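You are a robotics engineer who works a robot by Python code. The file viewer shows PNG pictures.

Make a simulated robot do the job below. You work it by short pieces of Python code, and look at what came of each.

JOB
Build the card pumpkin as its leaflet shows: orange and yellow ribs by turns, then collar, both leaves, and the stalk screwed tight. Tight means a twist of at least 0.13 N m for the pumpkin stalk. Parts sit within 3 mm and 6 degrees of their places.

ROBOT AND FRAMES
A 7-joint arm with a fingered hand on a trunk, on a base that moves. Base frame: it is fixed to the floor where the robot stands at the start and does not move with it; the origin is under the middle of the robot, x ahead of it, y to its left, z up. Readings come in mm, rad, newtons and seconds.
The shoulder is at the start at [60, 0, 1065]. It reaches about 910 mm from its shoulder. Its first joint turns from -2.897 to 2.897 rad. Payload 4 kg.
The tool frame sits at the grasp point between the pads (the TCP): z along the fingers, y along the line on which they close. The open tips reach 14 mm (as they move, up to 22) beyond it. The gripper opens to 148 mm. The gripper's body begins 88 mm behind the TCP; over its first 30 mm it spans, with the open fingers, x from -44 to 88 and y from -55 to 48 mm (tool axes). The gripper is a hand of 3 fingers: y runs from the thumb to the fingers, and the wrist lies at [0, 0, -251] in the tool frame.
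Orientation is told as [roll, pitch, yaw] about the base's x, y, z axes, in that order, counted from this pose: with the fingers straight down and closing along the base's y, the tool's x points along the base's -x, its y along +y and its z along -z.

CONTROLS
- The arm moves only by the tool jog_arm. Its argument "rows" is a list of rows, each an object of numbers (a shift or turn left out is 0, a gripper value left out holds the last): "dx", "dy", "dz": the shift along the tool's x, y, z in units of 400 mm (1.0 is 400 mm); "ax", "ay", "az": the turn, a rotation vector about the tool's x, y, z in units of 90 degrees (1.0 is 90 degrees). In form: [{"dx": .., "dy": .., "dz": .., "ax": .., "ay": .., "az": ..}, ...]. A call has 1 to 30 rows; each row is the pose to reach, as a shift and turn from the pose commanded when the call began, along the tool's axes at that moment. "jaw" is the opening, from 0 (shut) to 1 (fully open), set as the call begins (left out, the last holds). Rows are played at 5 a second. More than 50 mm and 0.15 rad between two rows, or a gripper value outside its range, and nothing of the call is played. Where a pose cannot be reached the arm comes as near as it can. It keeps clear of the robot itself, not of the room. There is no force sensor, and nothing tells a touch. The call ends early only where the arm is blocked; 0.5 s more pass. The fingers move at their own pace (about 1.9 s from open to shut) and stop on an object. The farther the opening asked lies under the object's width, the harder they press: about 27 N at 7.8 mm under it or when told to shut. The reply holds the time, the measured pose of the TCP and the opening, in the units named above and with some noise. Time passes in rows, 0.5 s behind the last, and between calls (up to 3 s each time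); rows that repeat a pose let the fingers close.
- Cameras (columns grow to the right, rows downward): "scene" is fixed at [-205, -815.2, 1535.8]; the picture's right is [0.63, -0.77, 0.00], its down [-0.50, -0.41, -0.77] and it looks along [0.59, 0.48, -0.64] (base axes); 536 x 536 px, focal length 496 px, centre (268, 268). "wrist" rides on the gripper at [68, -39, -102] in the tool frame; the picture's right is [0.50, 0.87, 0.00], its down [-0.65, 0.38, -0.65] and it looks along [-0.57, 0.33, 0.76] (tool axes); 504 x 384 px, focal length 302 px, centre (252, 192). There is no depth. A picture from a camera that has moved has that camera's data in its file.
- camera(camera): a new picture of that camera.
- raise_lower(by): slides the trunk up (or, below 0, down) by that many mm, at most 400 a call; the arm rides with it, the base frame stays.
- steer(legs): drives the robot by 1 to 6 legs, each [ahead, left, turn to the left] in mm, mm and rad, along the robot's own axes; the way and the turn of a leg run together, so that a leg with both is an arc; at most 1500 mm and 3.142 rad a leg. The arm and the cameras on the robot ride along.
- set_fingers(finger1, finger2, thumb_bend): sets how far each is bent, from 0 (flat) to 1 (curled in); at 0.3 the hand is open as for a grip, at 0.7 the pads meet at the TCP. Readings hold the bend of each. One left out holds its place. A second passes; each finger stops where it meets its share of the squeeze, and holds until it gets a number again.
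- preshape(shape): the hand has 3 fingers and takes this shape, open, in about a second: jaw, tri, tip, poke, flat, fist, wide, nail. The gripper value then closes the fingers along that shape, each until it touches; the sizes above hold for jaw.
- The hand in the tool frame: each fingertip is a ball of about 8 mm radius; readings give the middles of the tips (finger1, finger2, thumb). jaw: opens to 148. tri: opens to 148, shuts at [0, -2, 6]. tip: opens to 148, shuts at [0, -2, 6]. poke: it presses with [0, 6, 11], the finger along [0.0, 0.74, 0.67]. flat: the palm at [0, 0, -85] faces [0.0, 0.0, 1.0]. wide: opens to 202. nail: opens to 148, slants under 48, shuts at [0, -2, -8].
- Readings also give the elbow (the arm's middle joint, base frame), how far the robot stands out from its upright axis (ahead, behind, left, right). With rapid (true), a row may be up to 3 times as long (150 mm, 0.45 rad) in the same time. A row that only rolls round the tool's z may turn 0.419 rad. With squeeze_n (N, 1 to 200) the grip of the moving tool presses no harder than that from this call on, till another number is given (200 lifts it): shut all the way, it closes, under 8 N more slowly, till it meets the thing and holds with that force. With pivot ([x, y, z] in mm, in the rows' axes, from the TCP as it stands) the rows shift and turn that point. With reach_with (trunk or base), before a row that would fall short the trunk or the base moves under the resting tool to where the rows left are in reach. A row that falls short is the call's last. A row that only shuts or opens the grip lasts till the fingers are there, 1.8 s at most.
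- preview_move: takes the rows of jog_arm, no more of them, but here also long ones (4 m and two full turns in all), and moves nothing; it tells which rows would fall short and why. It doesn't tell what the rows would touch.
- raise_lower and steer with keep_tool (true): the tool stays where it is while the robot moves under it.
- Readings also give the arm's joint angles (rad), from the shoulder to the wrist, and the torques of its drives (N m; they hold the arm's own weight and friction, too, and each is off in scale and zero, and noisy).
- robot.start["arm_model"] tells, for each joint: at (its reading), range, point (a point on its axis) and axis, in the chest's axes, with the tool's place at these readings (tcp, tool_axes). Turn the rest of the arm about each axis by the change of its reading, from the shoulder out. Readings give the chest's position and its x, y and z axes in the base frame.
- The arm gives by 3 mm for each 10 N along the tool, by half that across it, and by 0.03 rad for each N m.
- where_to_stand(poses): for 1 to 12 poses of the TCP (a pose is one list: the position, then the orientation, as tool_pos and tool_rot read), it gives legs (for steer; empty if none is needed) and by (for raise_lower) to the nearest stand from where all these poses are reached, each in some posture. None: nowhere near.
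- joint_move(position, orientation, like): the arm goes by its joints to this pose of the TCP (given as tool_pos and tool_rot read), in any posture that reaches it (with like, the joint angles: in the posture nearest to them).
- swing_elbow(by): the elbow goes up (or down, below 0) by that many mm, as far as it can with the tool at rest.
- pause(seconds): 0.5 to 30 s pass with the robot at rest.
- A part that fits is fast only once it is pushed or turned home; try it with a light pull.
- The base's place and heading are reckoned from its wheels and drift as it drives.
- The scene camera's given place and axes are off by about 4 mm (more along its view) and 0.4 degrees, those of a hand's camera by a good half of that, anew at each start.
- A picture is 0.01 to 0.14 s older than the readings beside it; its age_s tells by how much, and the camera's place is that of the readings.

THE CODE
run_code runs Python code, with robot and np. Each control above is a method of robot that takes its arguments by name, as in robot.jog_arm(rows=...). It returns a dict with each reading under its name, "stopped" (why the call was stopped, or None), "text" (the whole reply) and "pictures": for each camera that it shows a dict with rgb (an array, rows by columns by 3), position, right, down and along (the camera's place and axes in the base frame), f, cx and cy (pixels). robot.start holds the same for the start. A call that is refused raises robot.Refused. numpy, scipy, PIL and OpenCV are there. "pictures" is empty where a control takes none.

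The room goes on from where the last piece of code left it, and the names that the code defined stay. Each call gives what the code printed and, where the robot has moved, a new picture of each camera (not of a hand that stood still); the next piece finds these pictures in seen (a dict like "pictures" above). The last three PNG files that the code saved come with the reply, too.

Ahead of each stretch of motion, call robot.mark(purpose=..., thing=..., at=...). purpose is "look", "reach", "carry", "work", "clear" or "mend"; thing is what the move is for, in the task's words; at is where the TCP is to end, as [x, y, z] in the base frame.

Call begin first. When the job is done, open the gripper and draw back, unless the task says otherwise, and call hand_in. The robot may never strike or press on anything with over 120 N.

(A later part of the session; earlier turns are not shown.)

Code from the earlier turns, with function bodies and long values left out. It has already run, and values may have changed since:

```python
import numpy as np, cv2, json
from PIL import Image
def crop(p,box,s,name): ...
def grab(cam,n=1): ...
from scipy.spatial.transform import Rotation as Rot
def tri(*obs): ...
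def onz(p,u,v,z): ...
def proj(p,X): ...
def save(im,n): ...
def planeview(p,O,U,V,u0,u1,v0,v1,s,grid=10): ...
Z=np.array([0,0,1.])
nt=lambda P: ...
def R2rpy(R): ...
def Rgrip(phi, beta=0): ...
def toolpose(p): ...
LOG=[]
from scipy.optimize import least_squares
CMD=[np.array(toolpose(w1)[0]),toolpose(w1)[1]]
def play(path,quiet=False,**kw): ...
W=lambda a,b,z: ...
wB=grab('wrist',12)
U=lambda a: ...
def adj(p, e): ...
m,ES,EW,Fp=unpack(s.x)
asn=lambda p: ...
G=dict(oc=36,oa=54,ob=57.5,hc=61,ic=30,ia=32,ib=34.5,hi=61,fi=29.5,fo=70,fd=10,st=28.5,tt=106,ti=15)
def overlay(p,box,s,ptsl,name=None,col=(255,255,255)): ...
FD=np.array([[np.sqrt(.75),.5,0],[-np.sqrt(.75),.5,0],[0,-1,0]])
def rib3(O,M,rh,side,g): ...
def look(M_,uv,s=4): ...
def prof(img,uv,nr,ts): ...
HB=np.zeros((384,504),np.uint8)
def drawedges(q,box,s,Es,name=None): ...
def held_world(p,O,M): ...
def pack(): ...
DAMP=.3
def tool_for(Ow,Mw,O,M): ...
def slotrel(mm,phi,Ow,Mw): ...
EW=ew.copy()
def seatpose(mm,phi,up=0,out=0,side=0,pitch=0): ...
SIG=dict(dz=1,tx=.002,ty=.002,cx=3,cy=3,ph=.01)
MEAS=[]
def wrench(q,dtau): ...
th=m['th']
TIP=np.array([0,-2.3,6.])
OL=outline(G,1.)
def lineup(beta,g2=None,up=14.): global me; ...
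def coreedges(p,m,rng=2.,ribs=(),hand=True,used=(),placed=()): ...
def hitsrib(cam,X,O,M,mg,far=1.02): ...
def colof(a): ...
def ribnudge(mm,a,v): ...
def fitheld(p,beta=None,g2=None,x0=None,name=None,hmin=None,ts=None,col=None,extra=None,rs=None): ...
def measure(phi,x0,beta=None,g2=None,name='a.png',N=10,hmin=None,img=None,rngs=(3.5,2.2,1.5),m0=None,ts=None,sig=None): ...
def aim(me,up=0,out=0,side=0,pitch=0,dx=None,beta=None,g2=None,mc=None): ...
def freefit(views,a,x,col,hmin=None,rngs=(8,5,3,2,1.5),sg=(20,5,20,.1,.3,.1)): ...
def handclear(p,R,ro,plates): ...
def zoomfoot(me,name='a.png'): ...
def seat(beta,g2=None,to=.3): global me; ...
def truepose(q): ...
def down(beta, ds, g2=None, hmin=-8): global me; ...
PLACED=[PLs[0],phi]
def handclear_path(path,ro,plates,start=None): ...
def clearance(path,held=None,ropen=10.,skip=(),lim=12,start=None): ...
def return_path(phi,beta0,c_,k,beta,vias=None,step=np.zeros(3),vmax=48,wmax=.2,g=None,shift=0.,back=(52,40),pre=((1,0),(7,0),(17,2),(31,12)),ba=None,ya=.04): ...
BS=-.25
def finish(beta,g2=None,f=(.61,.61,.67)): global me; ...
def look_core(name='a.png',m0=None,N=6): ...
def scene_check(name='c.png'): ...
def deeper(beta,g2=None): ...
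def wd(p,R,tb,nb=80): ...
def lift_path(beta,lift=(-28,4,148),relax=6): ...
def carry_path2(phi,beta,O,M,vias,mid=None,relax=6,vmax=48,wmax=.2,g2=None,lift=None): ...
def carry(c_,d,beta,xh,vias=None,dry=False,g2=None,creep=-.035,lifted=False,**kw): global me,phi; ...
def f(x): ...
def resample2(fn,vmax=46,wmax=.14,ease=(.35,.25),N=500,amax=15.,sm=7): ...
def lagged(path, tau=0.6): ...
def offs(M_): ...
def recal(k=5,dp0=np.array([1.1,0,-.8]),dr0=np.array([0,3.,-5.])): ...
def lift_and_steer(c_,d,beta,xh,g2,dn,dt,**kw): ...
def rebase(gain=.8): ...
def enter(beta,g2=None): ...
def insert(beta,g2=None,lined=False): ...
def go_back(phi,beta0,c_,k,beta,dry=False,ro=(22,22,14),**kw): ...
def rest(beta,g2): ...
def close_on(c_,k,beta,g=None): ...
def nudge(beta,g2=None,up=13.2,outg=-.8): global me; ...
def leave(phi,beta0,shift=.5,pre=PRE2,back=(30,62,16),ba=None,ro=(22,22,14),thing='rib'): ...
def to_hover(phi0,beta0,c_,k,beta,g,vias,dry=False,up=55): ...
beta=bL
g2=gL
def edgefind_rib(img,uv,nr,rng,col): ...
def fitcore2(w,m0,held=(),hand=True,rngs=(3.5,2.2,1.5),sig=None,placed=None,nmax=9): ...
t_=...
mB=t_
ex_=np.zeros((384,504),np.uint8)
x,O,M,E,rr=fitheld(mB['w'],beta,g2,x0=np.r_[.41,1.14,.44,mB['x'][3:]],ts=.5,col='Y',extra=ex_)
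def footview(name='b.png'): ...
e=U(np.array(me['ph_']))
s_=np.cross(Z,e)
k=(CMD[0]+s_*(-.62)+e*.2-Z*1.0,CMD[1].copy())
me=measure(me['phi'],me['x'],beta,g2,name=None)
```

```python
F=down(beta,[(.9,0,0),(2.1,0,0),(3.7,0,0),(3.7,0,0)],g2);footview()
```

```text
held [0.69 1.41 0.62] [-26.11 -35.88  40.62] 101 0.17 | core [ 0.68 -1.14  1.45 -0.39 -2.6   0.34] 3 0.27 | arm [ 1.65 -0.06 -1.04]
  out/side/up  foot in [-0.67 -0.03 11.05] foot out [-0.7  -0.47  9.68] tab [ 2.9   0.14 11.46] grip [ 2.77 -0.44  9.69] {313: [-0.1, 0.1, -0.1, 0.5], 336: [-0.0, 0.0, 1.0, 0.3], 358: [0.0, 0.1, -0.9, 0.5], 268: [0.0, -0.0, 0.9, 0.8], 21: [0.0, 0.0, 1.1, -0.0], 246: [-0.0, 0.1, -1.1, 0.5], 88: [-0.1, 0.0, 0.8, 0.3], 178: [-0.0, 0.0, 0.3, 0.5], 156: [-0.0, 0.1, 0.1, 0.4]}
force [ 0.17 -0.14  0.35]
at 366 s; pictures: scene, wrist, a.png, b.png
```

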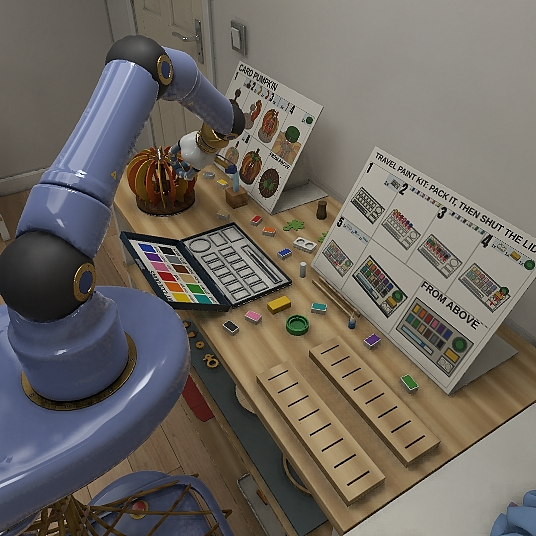

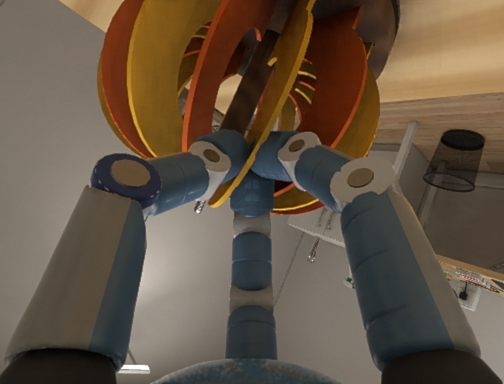

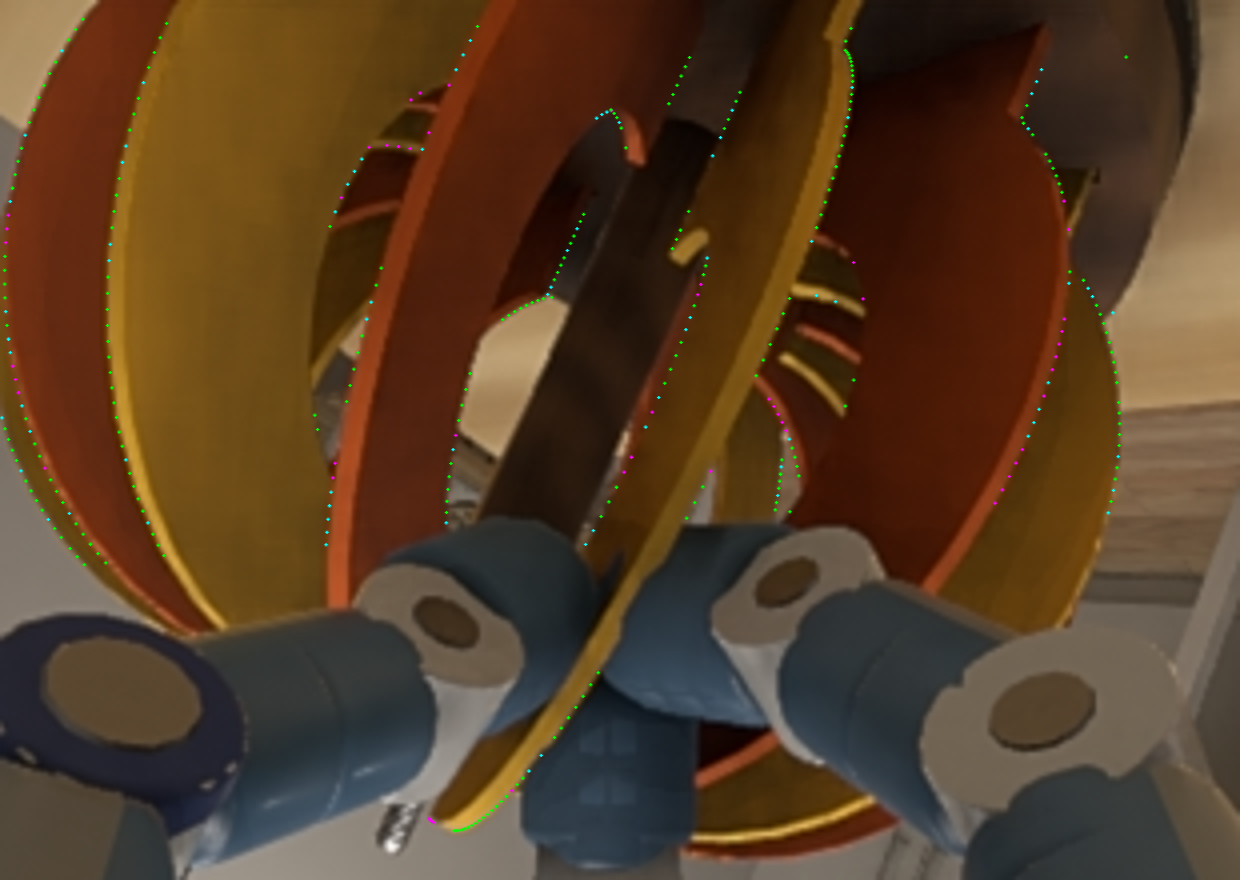

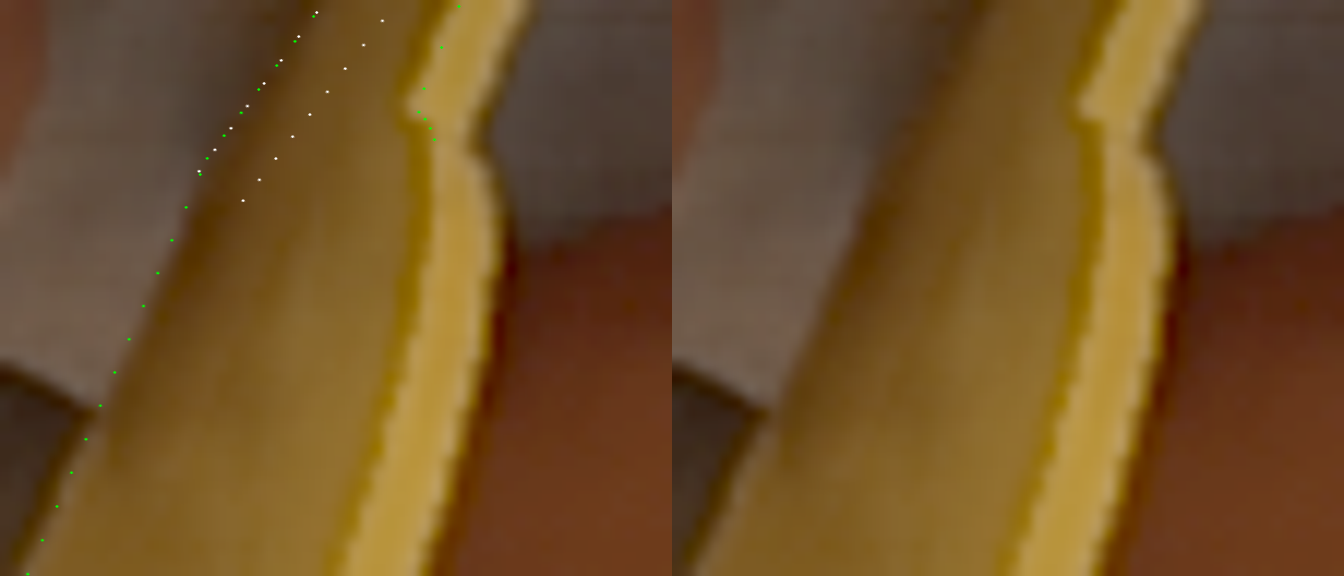

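```python
F=down(beta,[(1.3,0,-.15),(2.8,0,-.2),(4.3,0,-.2),(4.3,0,-.2)],g2,hmin=-4)
pl=[seatpose(me['mc'],me['ph_']+a,up=-.6) for a in(np.pi/8,-np.pi/8,0)]
for u in (4,3,2,1):
    p,R=tool_for(*seatpose(me['mc'],me['ph_'],u,-.3,BS,.003),me['O'],me['M'])
    print(u,[np.min(handclear(p,R,ro,pl),axis=1).tolist() for ro in ((8,8,9.5),(17,17,14.5),(20,18,14.5))],handclear(p,R,(20,18,14.5),pl))
```

```text
held [0.63 1.44 0.71] [-26.27 -36.67  37.09] 104 0.17 | core [ 0.17 -1.47  3.67  1.06 -1.37  0.34] 3 0.28 | arm [ 1.33 -0.6  -0.14]
  out/side/up  foot in [-0.39 -0.46  6.23] foot out [-0.42 -1.09  4.9 ] tab [3.07 0.09 6.63] grip [ 2.94 -0.74  4.91] {336: [-0.0, 0.0, 1.0, 0.3], 358: [0.0, 0.1, -0.9, 0.5], 313: [-0.0, 0.1, -0.1, 0.5], 268: [-0.0, -0.0, 1.0, 0.9], 21: [0.0, 0.0, 1.0, 0.1], 246: [0.0, 0.1, -1.1, 0.5], 88: [-0.1, 0.0, 0.8, 0.3], 178: [-0.0, 0.0, 0.3, 0.5]}
force [-0.06 -0.41 -0.1 ]
4 [[10.2, 4.8, -3.9], [6.2, 0.6, 1.1], [6.2, 0.1, 1.1]] [[34.7, 24.7, 6.2], [9.5, 0.1, 28.1], [3.7, 2.4, 1.1]]
3 [[10.1, 4.4, -3.9], [6.1, 0.1, 1.1], [6.1, -0.3, 1.1]] [[34.7, 24.7, 6.1], [9.4, -0.3, 28.1], [3.7, 2.4, 1.1]]
2 [[10.0, 4.0, -3.9], [6.0, -0.2, 1.1], [6.0, -0.7, 1.1]] [[34.7, 24.7, 6.0], [9.4, -0.7, 28.1], [3.7, 2.4, 1.1]]
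1 [[9.8, 3.7, -3.9], [5.8, -0.4, 1.1], [5.8, -1.0, 1.1]] [[34.7, 24.7, 5.8], [9.4, -1.0, 28.1], [3.7, 2.4, 1.1]]
at 367 s; pictures: scene, wrist, a.png
```

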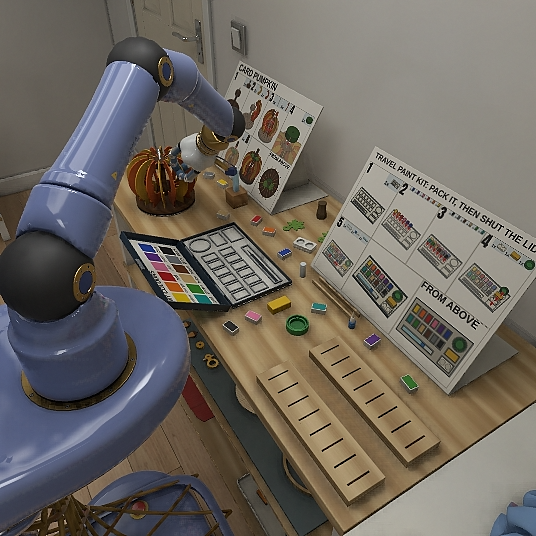

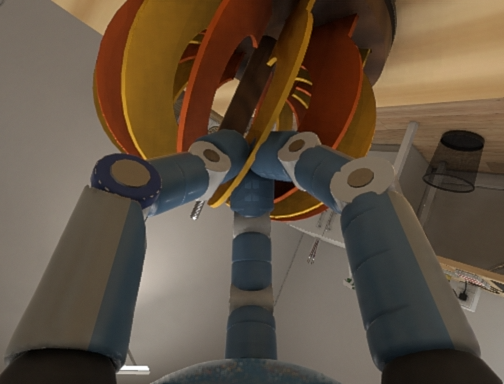

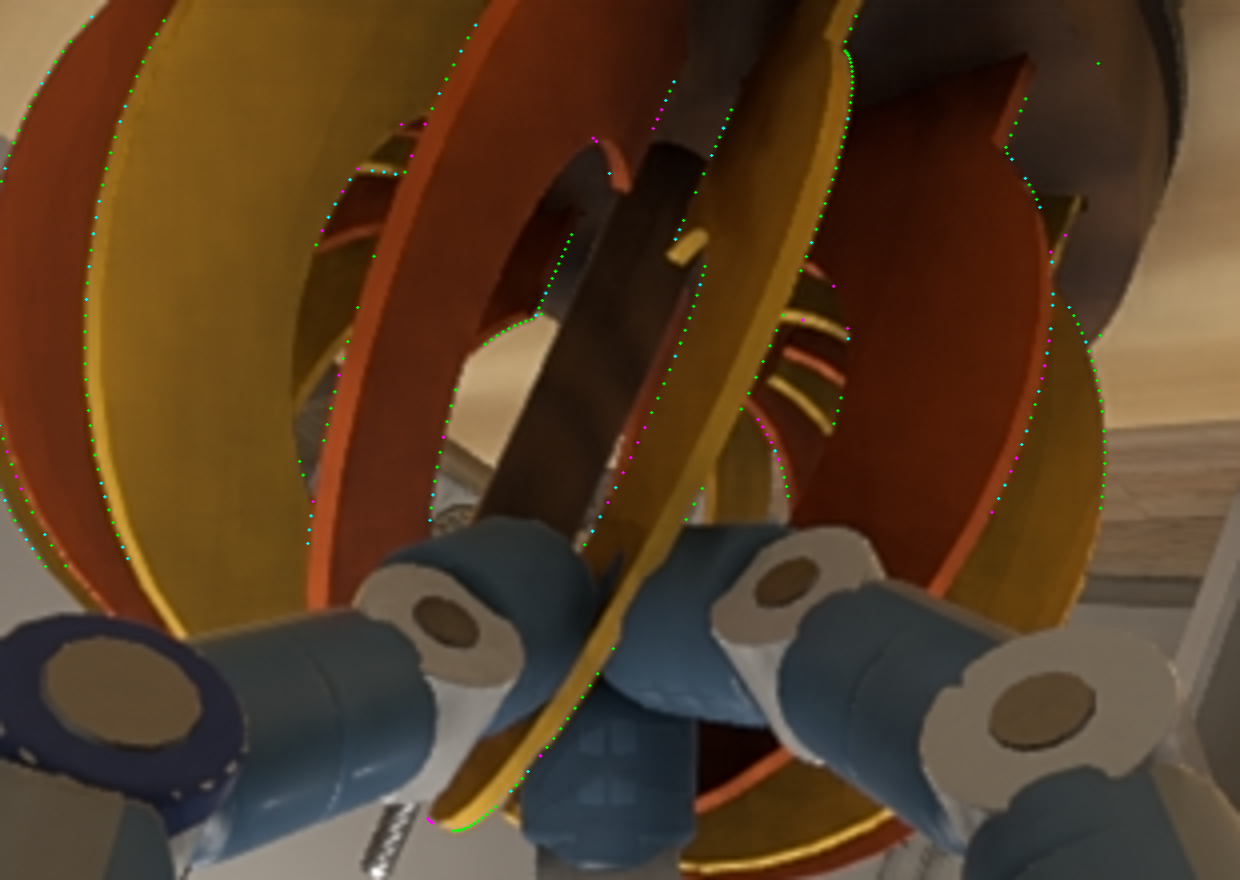

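```python
e=U(np.array(me['ph_']));s_=np.cross(Z,e);Ow,Mw=held_world(me['w'],me['O'],me['M']);c0=Ow+Mw@[G['fo'],0,-G['fd']]+CMD[0]-me['tp']
def turned(a,dz):
    R=Rot.from_rotvec(s_*a).as_matrix();return c0+R@(CMD[0]-c0)-Z*dz+s_*.25,R@CMD[1]
tq0=np.array(LOG[-1]['joint torques'])
ks=[turned(-.013,1.),turned(-.027,1.9),turned(-.027,1.9)];r=play(ks,quiet=True);F=wrench(r['joint angles'],np.array(r['joint torques'])-tq0);print(F)
me=measure(me['phi'],me['x'],beta,g2,hmin=-2,name=None)
if np.linalg.norm(F)<4 and me['rel'][:2,2].max()<4.5:
    robot.mark(purpose='clear',thing='yellow rib',at=CMD[0].tolist())
    r=robot.set_fingers(finger1=.635,finger2=.657,thumb_bend=.657);LOG.append({k:v for k,v in r.items() if k!='pictures'});print(r['fingertips'],r['bend'])
    PLACED.append(me['phi']);w=grab('wrist',8);mc,draw,nv=fitcore2(w,me['mc'],[]);print(nv);drawedges(w,(100,0,410,220),4,draw,'a.png')
```

```text
[0.16 0.3  0.24]
held [0.63 1.53 0.8 ] [-23.8  -32.94  34.96] 98 0.13 | core [ 1.29 -1.1   1.91 -1.1  -1.5   0.28] 4 0.17 | arm [ 1.99 -0.63 -1.77]
  out/side/up  foot in [-0.97 -0.22  4.23] foot out [-0.98 -0.96  3.66] tab [0.52 0.23 4.41] grip [ 0.47 -0.73  3.68] {313: [-0.0, 0.1, -0.1, 0.5], 336: [-0.0, 0.0, 1.0, 0.3], 358: [0.0, 0.1, -0.9, 0.5], 268: [-0.0, -0.0, 1.1, 0.9], 21: [0.0, 0.0, 1.0, 0.1], 246: [-0.0, 0.1, -1.1, 0.5], 88: [-0.1, 0.0, 0.8, 0.2], 178: [-0.0, 0.0, 0.3, 0.6]}
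[[13.1, 8.5, 4.4], [-13.9, 7.3, 5.7], [-0.1, -17.7, 5.9]] [0.66, 0.66, 0.65]
{291: [-0.2, -0.0, 0.5, 0.5], 336: [0.0, 0.0, 1.1, 0.3], 358: [0.0, 0.1, -0.9, 0.6], 313: [0.0, 0.1, 0.1, 0.6], 268: [0.0, -0.0, 0.8, 0.6], 246: [-0.0, 0.0, -1.0, 0.7], 21: [0.0, 0.0, 1.0, 0.2], 88: [-0.1, 0.0, 0.8, 0.4], 133: [0.0, -0.0, -0.6, 0.0]}
at 369 s; pictures: scene, wrist, a.png
```

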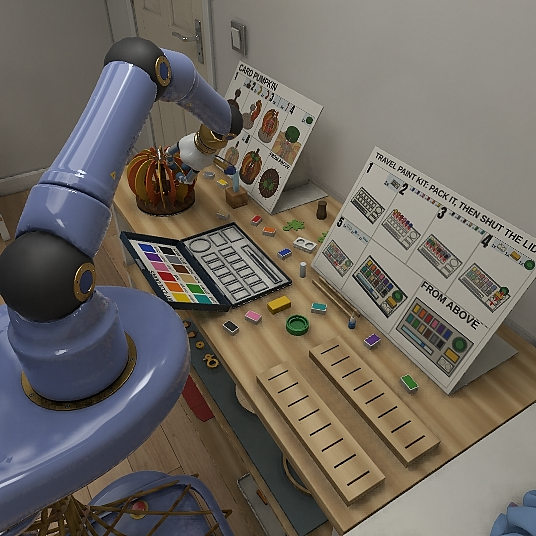

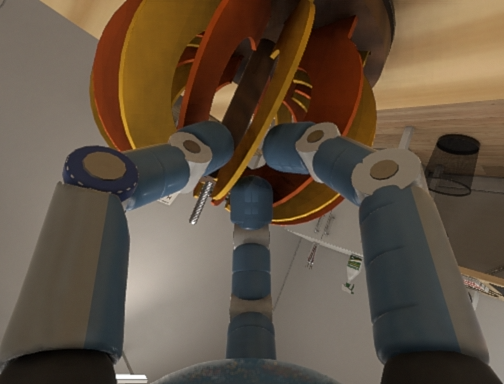

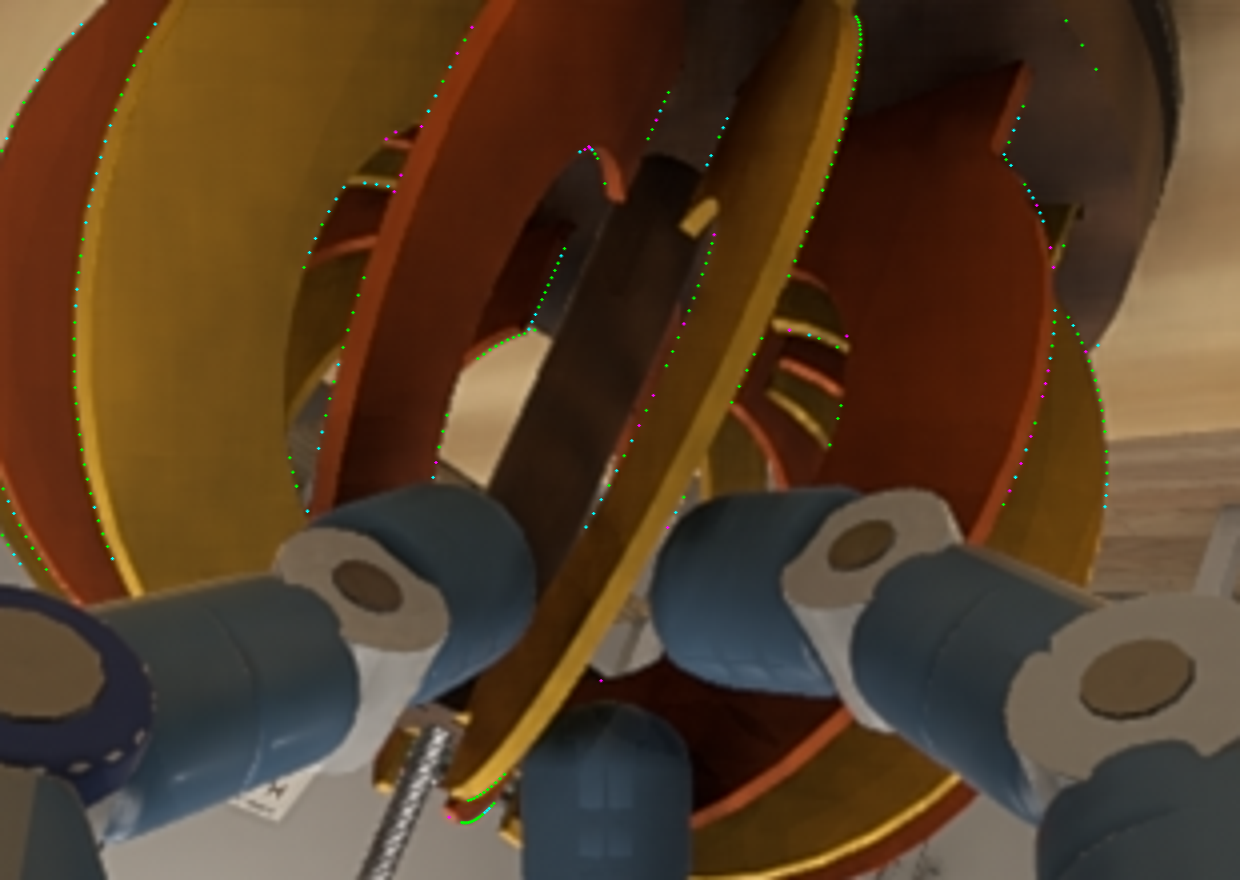

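```python
def leaflet(w,name,s=2.4,box=(95,523,0,305)):
    q=adj(w,EW);q['rgb']=(255*(q['rgb']/255.)**.8).astype(np.uint8);V=W(.494,0,.869)
    save(planeview(q,W(668,523,800),W(0,-1,0),V,523-box[1],523-box[0],box[2],box[3],s,grid=0),name)
leaflet(wB,'a.png',s=3)
crop(wB,(0,0,504,384),2,'b.png');print(nt(toolpose(wB)[0]))
```

```text
[ 525.01  289.52 1078.47]
at 369 s; pictures: a.png, b.png
```

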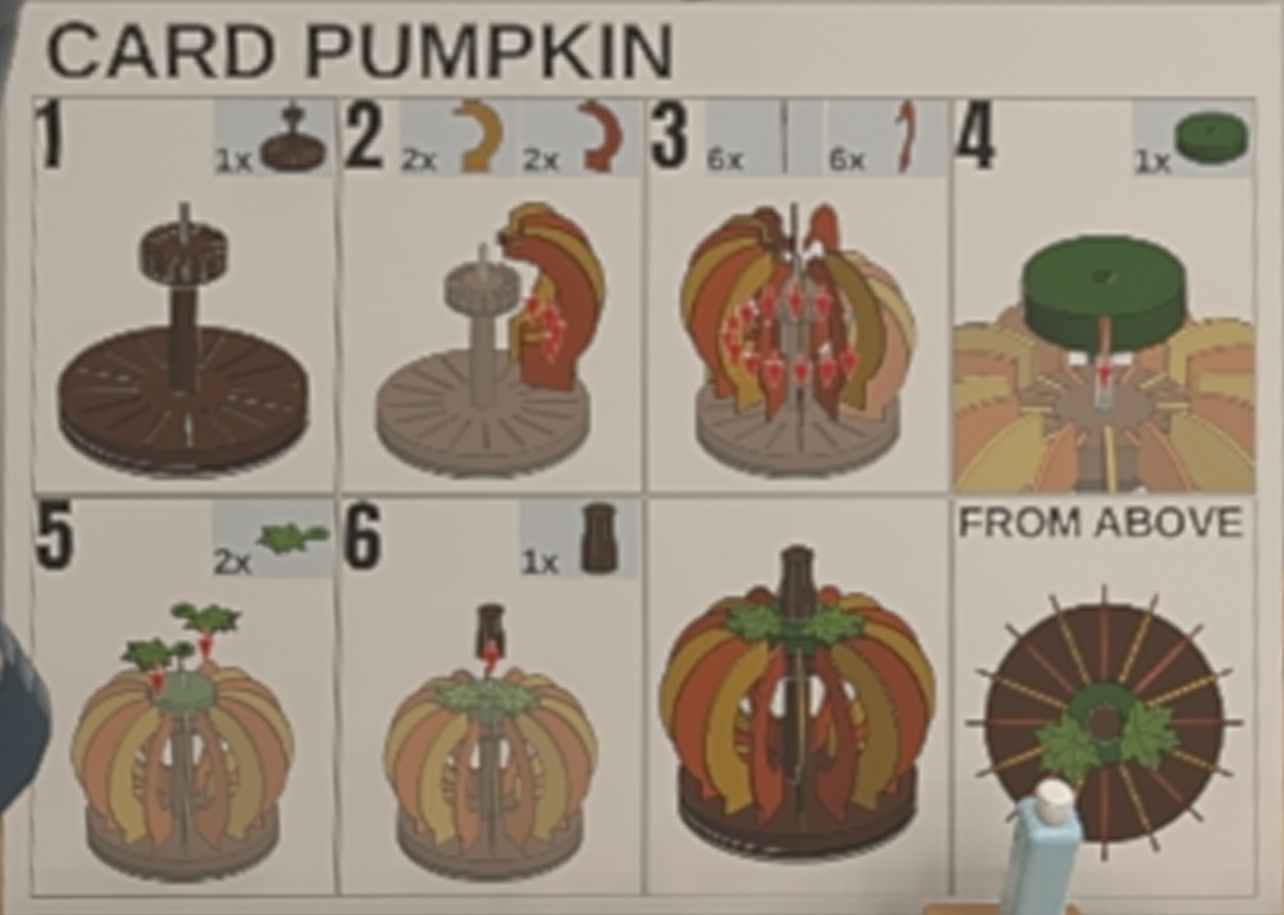

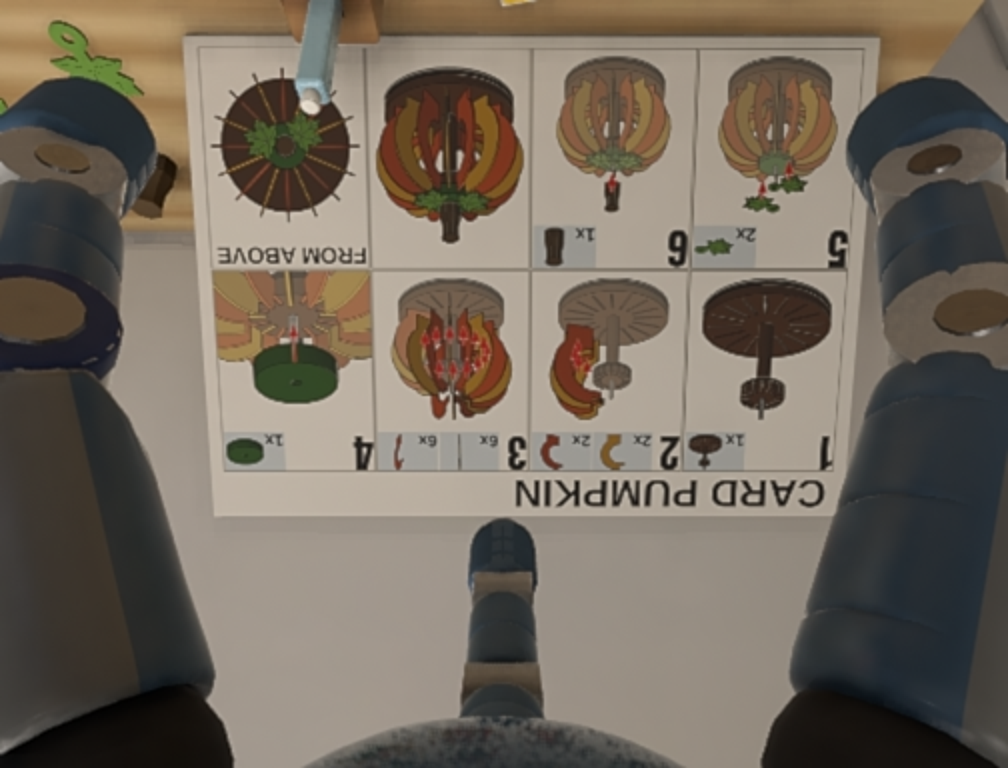

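```python
def tview(q,z,n0,n1,t0_,t1,s,grid=20,gam=.8):
    q=dict(q);q['rgb']=(255*(q['rgb']/255.)**gam).astype(np.uint8)
    return planeview(q,W(0,0,z),W(0,-1,0),W(1,0,0),-t1,-t0_,n0,n1,s,grid)
scN=grab('scene',16);scP=asn(scN)
a=tview(scP,801,600,820,-150,130,3.2)
save(a,'a.png');crop(scN,(260,185,350,275),10,'b.png')
for i,q_ in enumerate(MEAS):
    q=adj(q_['w'],EW);uv=proj(q,W(710,-20,801));uc=proj(q,W(603,463,812));ok=lambda u,X:0<u[0]<504 and 0<u[1]<384 and (X-q['position'])@q['along']>0
    print(i,round(np.degrees(q_['phi']-th)%360),uv.round() if ok(uv,W(710,-20,801)) else '-',uc.round() if ok(uc,W(603,463,812)) else '-',end=' | ')
```

```text
0 268 - [ 60. 123.] | 1 268 - [ 63. 124.] | 2 268 - [ 61. 123.] | 3 268 - [ 61. 127.] | 4 268 - [ 55. 133.] | 5 268 - [ 55. 133.] | 6 268 - [ 55. 133.] | 7 246 - [108. 192.] | 8 246 - [108. 192.] | 9 246 - [110. 192.] | 10 246 - [108. 192.] | 11 246 - [110. 192.] | 12 268 - [ 60. 123.] | 13 268 - [ 63. 124.] | 14 268 - [ 61. 123.] | 15 268 - [ 61. 127.] | 16 268 - [ 55. 133.] | 17 268 - [ 55. 133.] | 18 246 - [109. 194.] | 19 246 - [109. 194.] | 20 246 - [104. 198.] | 21 246 - [100. 208.] | 22 223 - [183. 195.] | 23 223 - [197. 205.] | 24 223 - [183. 195.] | 25 223 - [197. 205.] | 26 223 - [198. 210.] | 27 223 - [202. 213.] | 28 223 - [198. 209.] | 29 223 - [198. 210.] | 30 223 - [197. 210.] | 31 223 - [197. 210.] | 32 223 - [196. 212.] | 33 223 - [194. 214.] | 34 223 - [193. 222.] | 35 246 - [145.  97.] | 36 246 - [165.  65.] | 37 246 - [171.  69.] | 38 246 - [170.  68.] | 39 246 - [169.  71.] | 40 246 - [167.  74.] | 41 246 - [167.  82.] | 42 201 - [230. 229.] | 43 201 - [229. 233.] | 44 201 - [228. 235.] | 45 201 - [228. 238.] | 46 201 - [227. 244.] | 47 178 - [283. 233.] | 48 178 - [288. 248.] | 49 178 - [287. 248.]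 | 50 178 - [287. 250.] | 51 178 - [286. 254.] | 52 178 - [286. 262.] | 53 156 [ 24. 202.] [348. 228.] | 54 156 [ 25. 196.] [350. 231.] | 55 156 [ 24. 199.] [349. 234.] | 56 156 [ 22. 199.] [348. 234.] | 57 156 [ 20. 202.] [348. 239.] | 58 156 [  7. 216.] [348. 247.] | 59 133 [113. 246.] [411. 205.] | 60 133 [111. 248.] [411. 205.] | 61 133 [109. 249.] [410. 207.] | 62 133 [109. 251.] [410. 210.] | 63 133 [108. 253.] [410. 213.] | 64 133 [100. 271.] [412. 220.] | 65 111 [196. 275.] [473. 151.] | 66 111 [195. 272.] [477. 153.] | 67 111 [194. 274.] [474. 156.] | 68 111 [194. 275.] [476. 158.] | 69 111 [193. 277.] [478. 162.] | 70 111 [190. 289.] [478. 164.] | 71 88 [278. 280.] - | 72 88 [283. 293.] - | 73 88 [284. 293.] - | 74 88 [283. 295.] - | 75 88 [284. 297.] - | 76 88 [284. 310.] - | 77 66 [361. 285.] - | 78 66 [369. 290.] - | 79 66 [370. 293.] - | 80 66 [370. 295.] - | 81 66 [370. 297.] - | 82 66 [370. 309.] - | 83 43 [477. 268.] - | 84 43 [502. 279.] - | 85 43 - - | 86 43 [503. 282.] - | 87 43 [502. 286.] - | 88 43 - - | 89 21 - - | 90 21 - - | 91 21 - - | 92 21 - - | 93 21 - - | 94 21 - - | 95 21 - - | 96 358 - - | 97 358 - - | 98 358 - - | 99 358 - - | 100 358 - - | 101 358 - - | 102 336 - - | 103 336 - - | 104 336 - - | 105 336 - - | 106 336 - - | 107 336 - - | 108 313 - - | 109 313 - - | 110 313 - - | 111 313 - - | 112 313 - - | 113 313 - - | 114 291 - - | 115 291 - - | 116 291 - - | 117 291 - - | 118 291 - - | 119 291 - - | 120 291 - - |
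at 369 s; pictures: a.png, b.png
```

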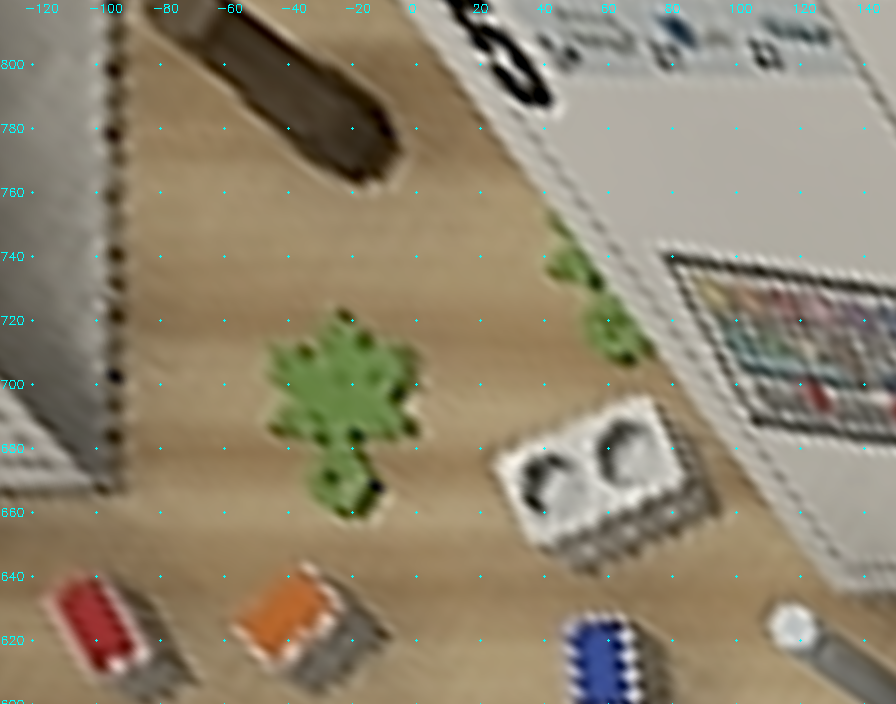

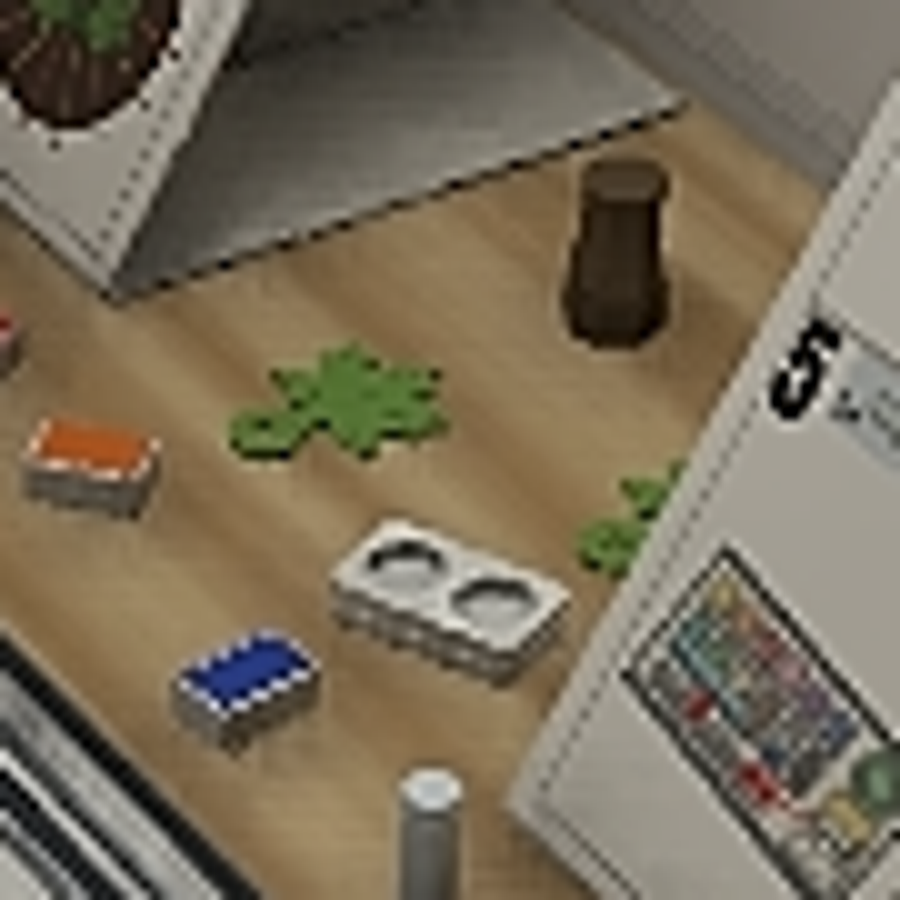

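```python
def pose6(p,R): return [float(v) for v in np.r_[p,R2rpy(R)]]
for nm,P_ in(('stalk',W(777,18,828)),('leaf2',W(745,-64,808)),('leaf1',W(698,23,808)),('collar',W(603,463,815))):
    for d in (180,):
        print(nm,robot.where_to_stand(poses=[pose6(P_,Rgrip(th+np.radians(d)))])['text'])
print(LOG[-1]['robot x, y, heading'])
ims=[]
for i in (87,95,101):
    q=dict(MEAS[i]['w']);im=(255*(q['rgb']/255.)**.65).astype(np.uint8);ims.append(np.array(Image.fromarray(im).crop((0,180,420,384)).resize((1260,612),Image.BICUBIC)))
save(np.vstack(ims[:2]),'a.png');save(ims[2],'b.png')
```

```text
stalk legs: None
by: None
leaf2 legs: None
by: None
leaf1 legs: [[0.0, 225.0, 0.0]]
by: 0.0
collar legs: [[0.0, 675.0, 0.0]]
by: 0.0
[-67.7, -295.5, -0.332]
at 369 s; pictures: scene, wrist, a.png, b.png
```

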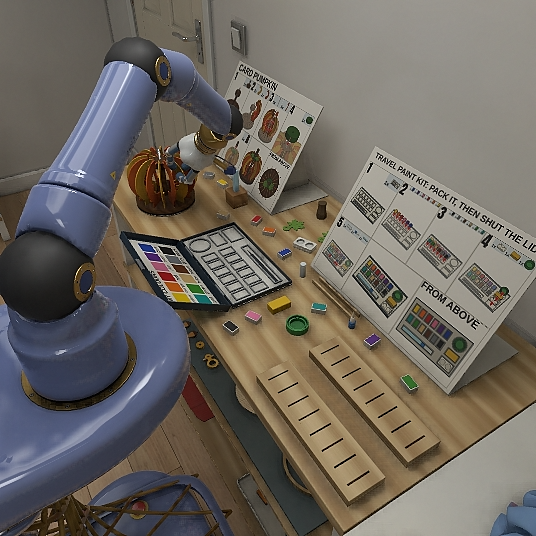

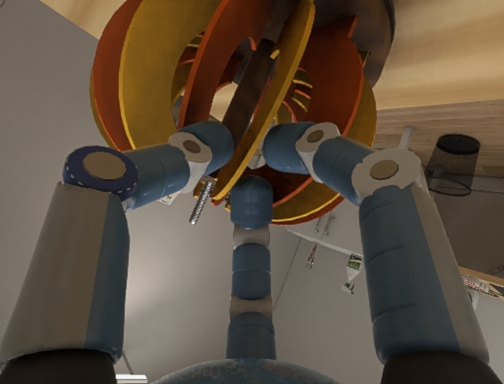

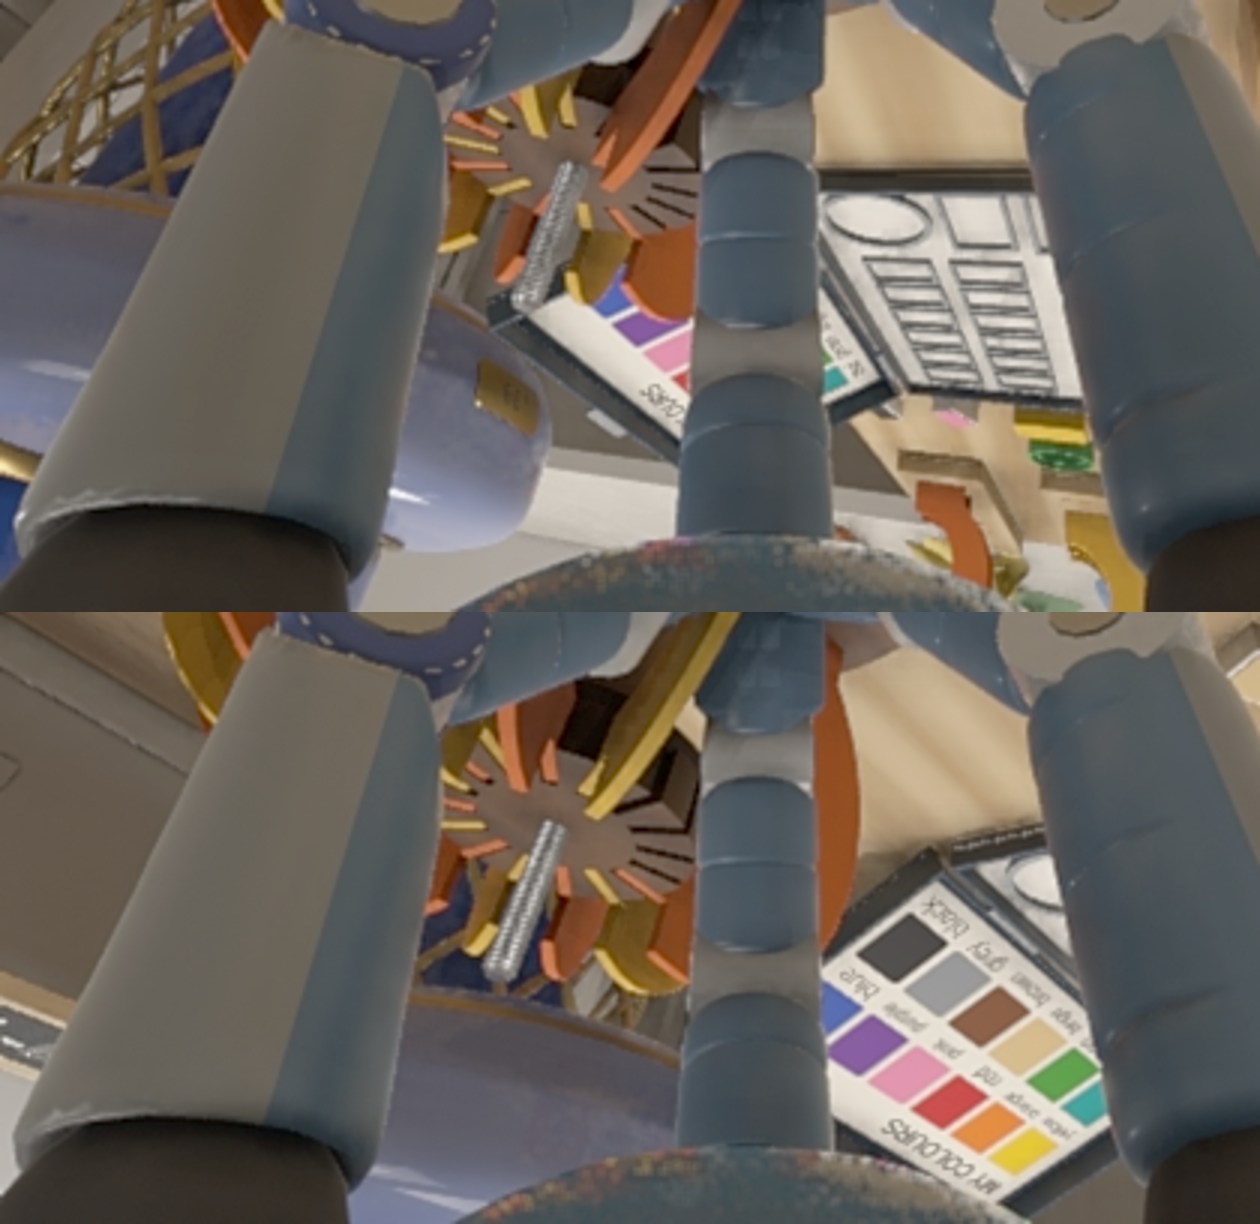

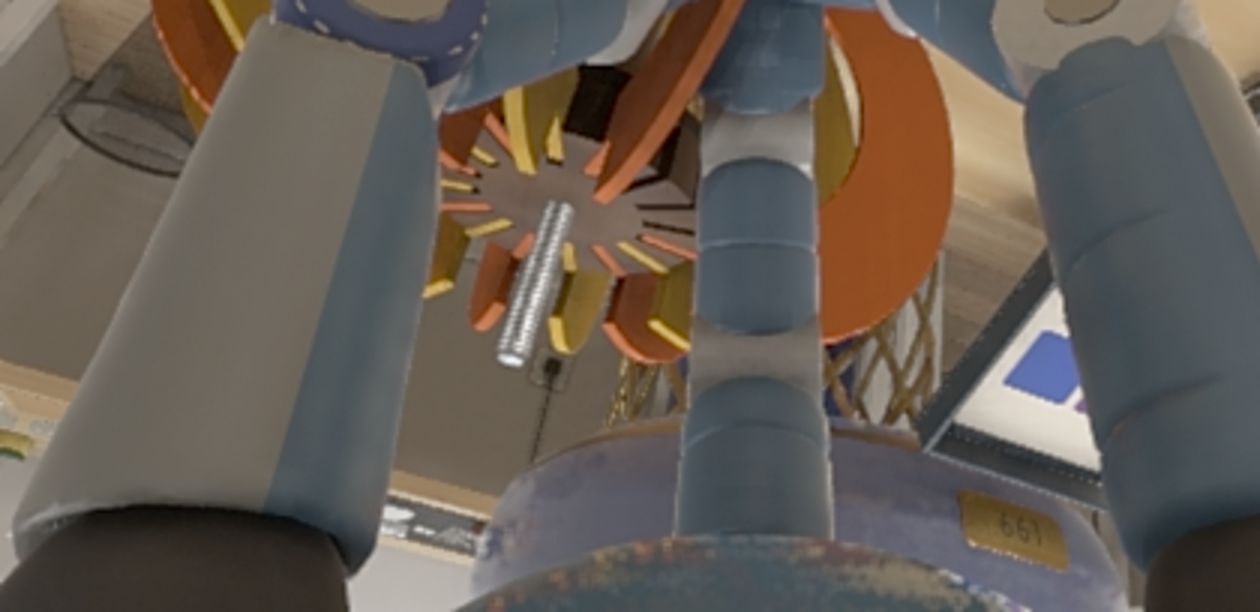

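```python
qa,qb,qc=[adj(MEAS[i]['w'],EW) for i in (87,101,95)]
px=lambda x,y:(x/3,180+y/3)
for nm,A,B in(('plate centre',(506,397),(1014,530)),('plate c1',(477,361),(960,490)),('plate c3',(536,436),(1069,570)),('lid corner',(492,331),(925,451))):
    X,res=tri((qa,*px(*A)),(qb,*px(*B)));print(nm,nt(X).round(1),res)
# lower rim line of the platter, back-projected at several heights
for z_ in (860,875,890,905):
    print(z_,[nt(onz(qb,*px(x_,y_),z_))[:2].round().tolist() for x_,y_ in((540,462),(600,437),(680,421),(835,425),(915,440))],[nt(onz(qa,*px(x_,y_),z_))[:2].round().tolist() for x_,y_ in((10,187),(160,207),(440,296),(480,322))])
print(nt(np.r_[17.5,-12.1,0]))
```

```text
plate centre [245.4  32.6 898.2] [0.83, 0.83]
plate c1 [240.8  59.9 888.3] [0.4, 0.4]
plate c3 [257.   11.4 910.7] [1.02, 1.02]
lid corner [283.8 109.4 890.3] [0.25, 0.25]
860 [[-75.0, 189.0], [35.0, 180.0], [116.0, 159.0], [189.0, 101.0], [205.0, 63.0]] [[-5.0, 185.0], [95.0, 166.0], [210.0, 72.0], [214.0, 38.0]]
875 [[-3.0, 204.0], [95.0, 196.0], [167.0, 177.0], [233.0, 125.0], [248.0, 91.0]] [[52.0, 211.0], [141.0, 194.0], [245.0, 109.0], [249.0, 78.0]]
890 [[68.0, 219.0], [155.0, 212.0], [219.0, 196.0], [278.0, 150.0], [291.0, 119.0]] [[108.0, 238.0], [188.0, 222.0], [281.0, 147.0], [284.0, 119.0]]
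905 [[139.0, 234.0], [215.0, 229.0], [271.0, 214.0], [322.0, 174.0], [333.0, 147.0]] [[165.0, 264.0], [235.0, 250.0], [316.0, 184.0], [319.0, 160.0]]
[20.55 -5.52  0.  ]
at 369 s; pictures: none, as the robot has not moved
```

```python
def green(rgb):
    c=np.asarray(rgb,float);return (c[...,1]-c[...,0])/(c[...,1]+c[...,0]+8)
def cylsil(q,c,R,z0,z1,ax=None,N=72):
    # silhouette points (3D) of an upright cylinder and their outward picture normals
    A=np.eye(3) if ax is None else ax;a=np.linspace(0,2*np.pi,N,endpoint=False);u=np.c_[np.cos(a),np.sin(a),0*a]@A.T;tg=np.c_[-np.sin(a),np.cos(a),0*a]@A.T
    near=((q['position']-c-R*u)*u).sum(1)>0;X=c+R*u+np.where(near,z0,z1)[:,None]*A[:,2]
    uv=proj(q,X);tt=proj(q,X+tg*.1)-uv;tt/=np.linalg.norm(tt,axis=1)[:,None];nr=np.c_[tt[:,1],-tt[:,0]];nr*=np.sign(((uv-proj(q,c+(z0+z1)/2*A[:,2]))*nr).sum(1))[:,None]
    return a,near,uv,nr
def greenedge(img,uv,nr,rng):
    hw=1.8;ts=np.arange(-rng-hw-1,rng+hw+1.01,.25);pr=prof(img,uv,nr,ts);g=green(pr);k=int(hw*4+.5);out=np.full(len(uv),np.nan);gr=g[:,:-6]-g[:,6:];tc=ts[3:-3]
    for i in range(len(uv)):
        j=np.argmax(gr[i]-9*(np.abs(tc)>rng))+3
        for it in range(2):
            if j-k-1<0 or j+k+2>len(ts): out[i]=np.nan;break
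            a=pr[i,j-k-1:j-k+2].mean(0);b=pr[i,j+k-1:j+k+2].mean(0);d=b-a
            if green(a)<.06 or green(b)>-.02 or np.linalg.norm(d)<10: out[i]=np.nan;break
            ah=a/np.linalg.norm(a);e=d-DAMP*ah*(d@ah);f=(pr[i,j-k:j+k+1]-a)@e/(d@e)-.5;z=np.where((f[:-1]<0)&(f[1:]>=0))[0]
            if not len(z): out[i]=np.nan;break
            z=z[np.argmin(np.abs(z-k))];out[i]=ts[j-k+z]+.25*f[z]/(f[z]-f[z+1]);j=int(round((out[i]-ts[0])*4))
    return out
def corrected(q_):   # wrist picture re-posed so that the core sits at its nominal place
    q=adj(q_['w'],EW);mc=q_['mc'];Rr=Rot.from_rotvec([mc['ty'],-mc['tx'],m['ph']-mc['ph']]).as_matrix();c1=np.array([mc['cx'],mc['cy'],mc['zd']+mc['dz']]);c0=np.array([m['cx'],m['cy'],m['zd']])
    for k in('right','down','along'): q[k]=Rr@q[k]
    q['position']=c0+Rr@(q['position']-c1);return q
views=[corrected(MEAS[i]) for i in (36,41,47,52,53,58,65,70)]
xc=np.array([725.,235.,28.,800.,812.])
for rng in (8,5,3,2):
    obs=[]
    for q in views:
        a,near,uv,nr=cylsil(q,np.r_[xc[:2],0],*xc[2:]);off=greenedge(q['rgb'],uv,nr,rng);ok=np.isfinite(off)&(uv[:,0]<498)&(look(HB,uv,1)==0);obs.append((a[ok],near[ok],uv[ok]+nr[ok]*off[ok,None],nr[ok]))
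    def f(x): return np.r_[np.concatenate([((proj(q,np.c_[x[0]+x[2]*np.cos(a),x[1]+x[2]*np.sin(a),np.where(nn,x[3],x[4])])-uv)*nr).sum(1) for q,(a,nn,uv,nr) in zip(views,obs)]),(x[3]-799.7)*2]
    s=least_squares(f,xc,loss='cauchy',f_scale=1 if rng<4 else 3);xc=s.x;print(xc.round(2),[len(o[0]) for o in obs],np.median(np.abs(s.fun)).round(2))
print(nt(np.r_[xc[:2],0]))
ims=[]
for q in (views[1],views[3],views[5],views[7]):
    u=proj(q,np.r_[xc[:2],806]).astype(int);u[0]=min(u[0],464);aa=np.linspace(0,2*np.pi,40)
    ims.append(overlay(q,(u[0]-40,u[1]-35,u[0]+40,u[1]+35),7,[np.c_[xc[0]+xc[2]*np.cos(aa),xc[1]+xc[2]*np.sin(aa),0*aa+xc[4]]]))
save(np.vstack([np.hstack(ims[:2]),np.hstack(ims[2:])]),'a.png')
```

```text
[730.13 234.21  26.7  799.93 813.55] [68, 62, 0, 0, 0, 0, 18, 8] 0.33
[730.03 234.22  26.9  800.06 813.95] [69, 69, 0, 0, 0, 0, 15, 0] 0.16
[730.28 234.4   26.86 799.97 813.88] [70, 70, 0, 0, 0, 0, 15, 0] 0.15
[730.29 234.39  26.87 799.97 813.87] [69, 71, 0, 0, 0, 0, 15, 0] 0.15
[609.16 466.02   0.  ]
at 369 s; pictures: a.png
```

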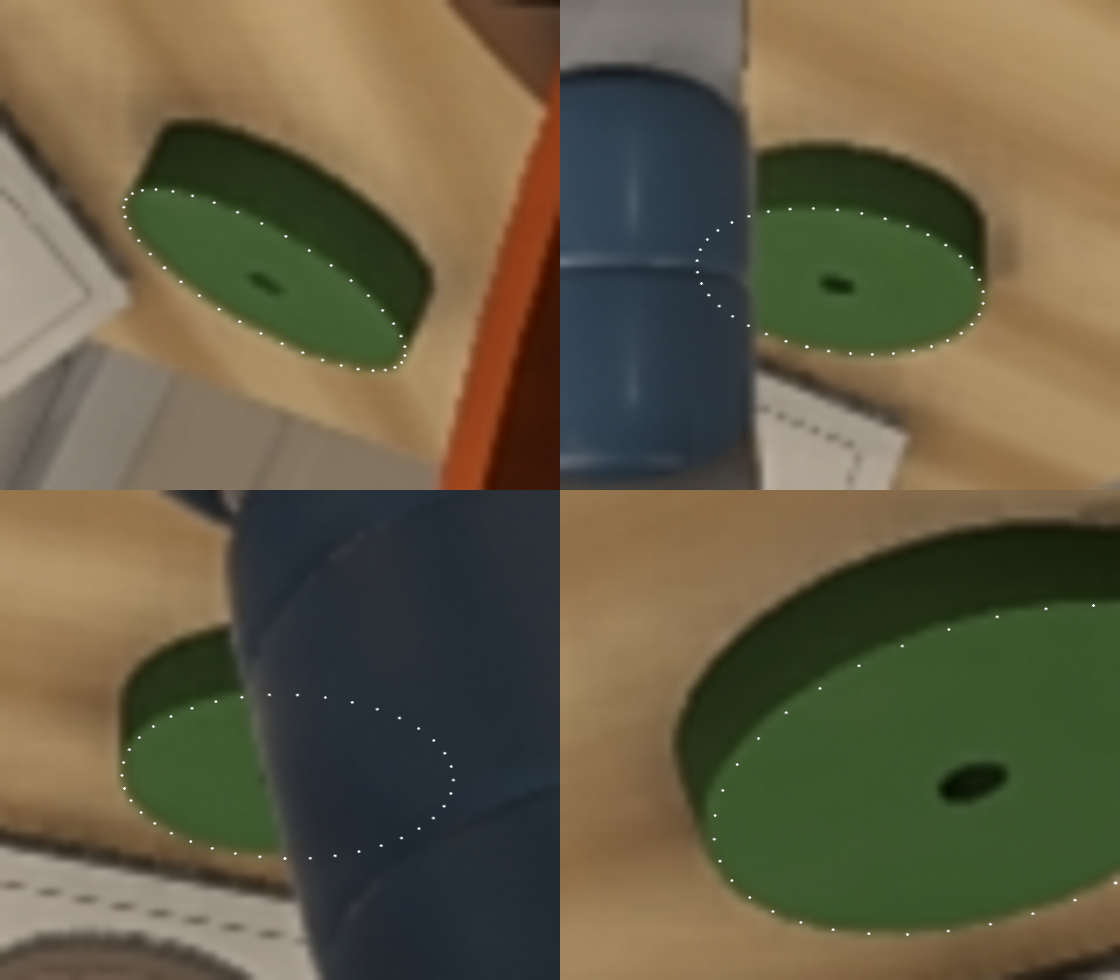

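```python
D=[]
for l in LOG:
    if 'fingertips' in l:
        T_=np.array(l['fingertips']);D+=[(np.hypot(t_[0],t_[1]),t_[2],b_) for t_,b_ in zip(T_,l['bend'])]
D=np.array(D)
for lo,hi in((6,9),(9,12),(12,16),(16,18.5),(18.5,22),(22,27),(27,40),(40,60),(60,90)):
    s_=(D[:,0]>lo)&(D[:,0]<=hi)
    if s_.any(): print(lo,hi,s_.sum(),D[s_].mean(0).round(2))
print([(l['time_s'],l['width']) for l in LOG if l['width']>26])
print(robot.preview_move(rows=[{'dz':-.01,'jaw':.5}])['text'] if False else '')
print(FD,TIP)
```

```text
6 9 294 [7.4  5.31 0.7 ]
9 12 88 [9.99 6.06 0.69]
12 16 59 [14.42  5.69  0.67]
16 18.5 63 [17.12  5.83  0.65]
18.5 22 14 [20.36  6.04  0.63]
22 27 29 [24.26  6.17  0.61]
27 40 1 [33.57  6.1   0.56]
60 90 12 [81.69  5.73  0.3 ]
[(1.7, 148.0), (4.8, 148.0), (6.9, 148.0), (10.3, 148.0)]

[[ 0.87  0.5   0.  ]
 [-0.87  0.5   0.  ]
 [ 0.   -1.    0.  ]] [ 0.  -2.3  6. ]
at 369 s; pictures: none, as the robot has not moved
```

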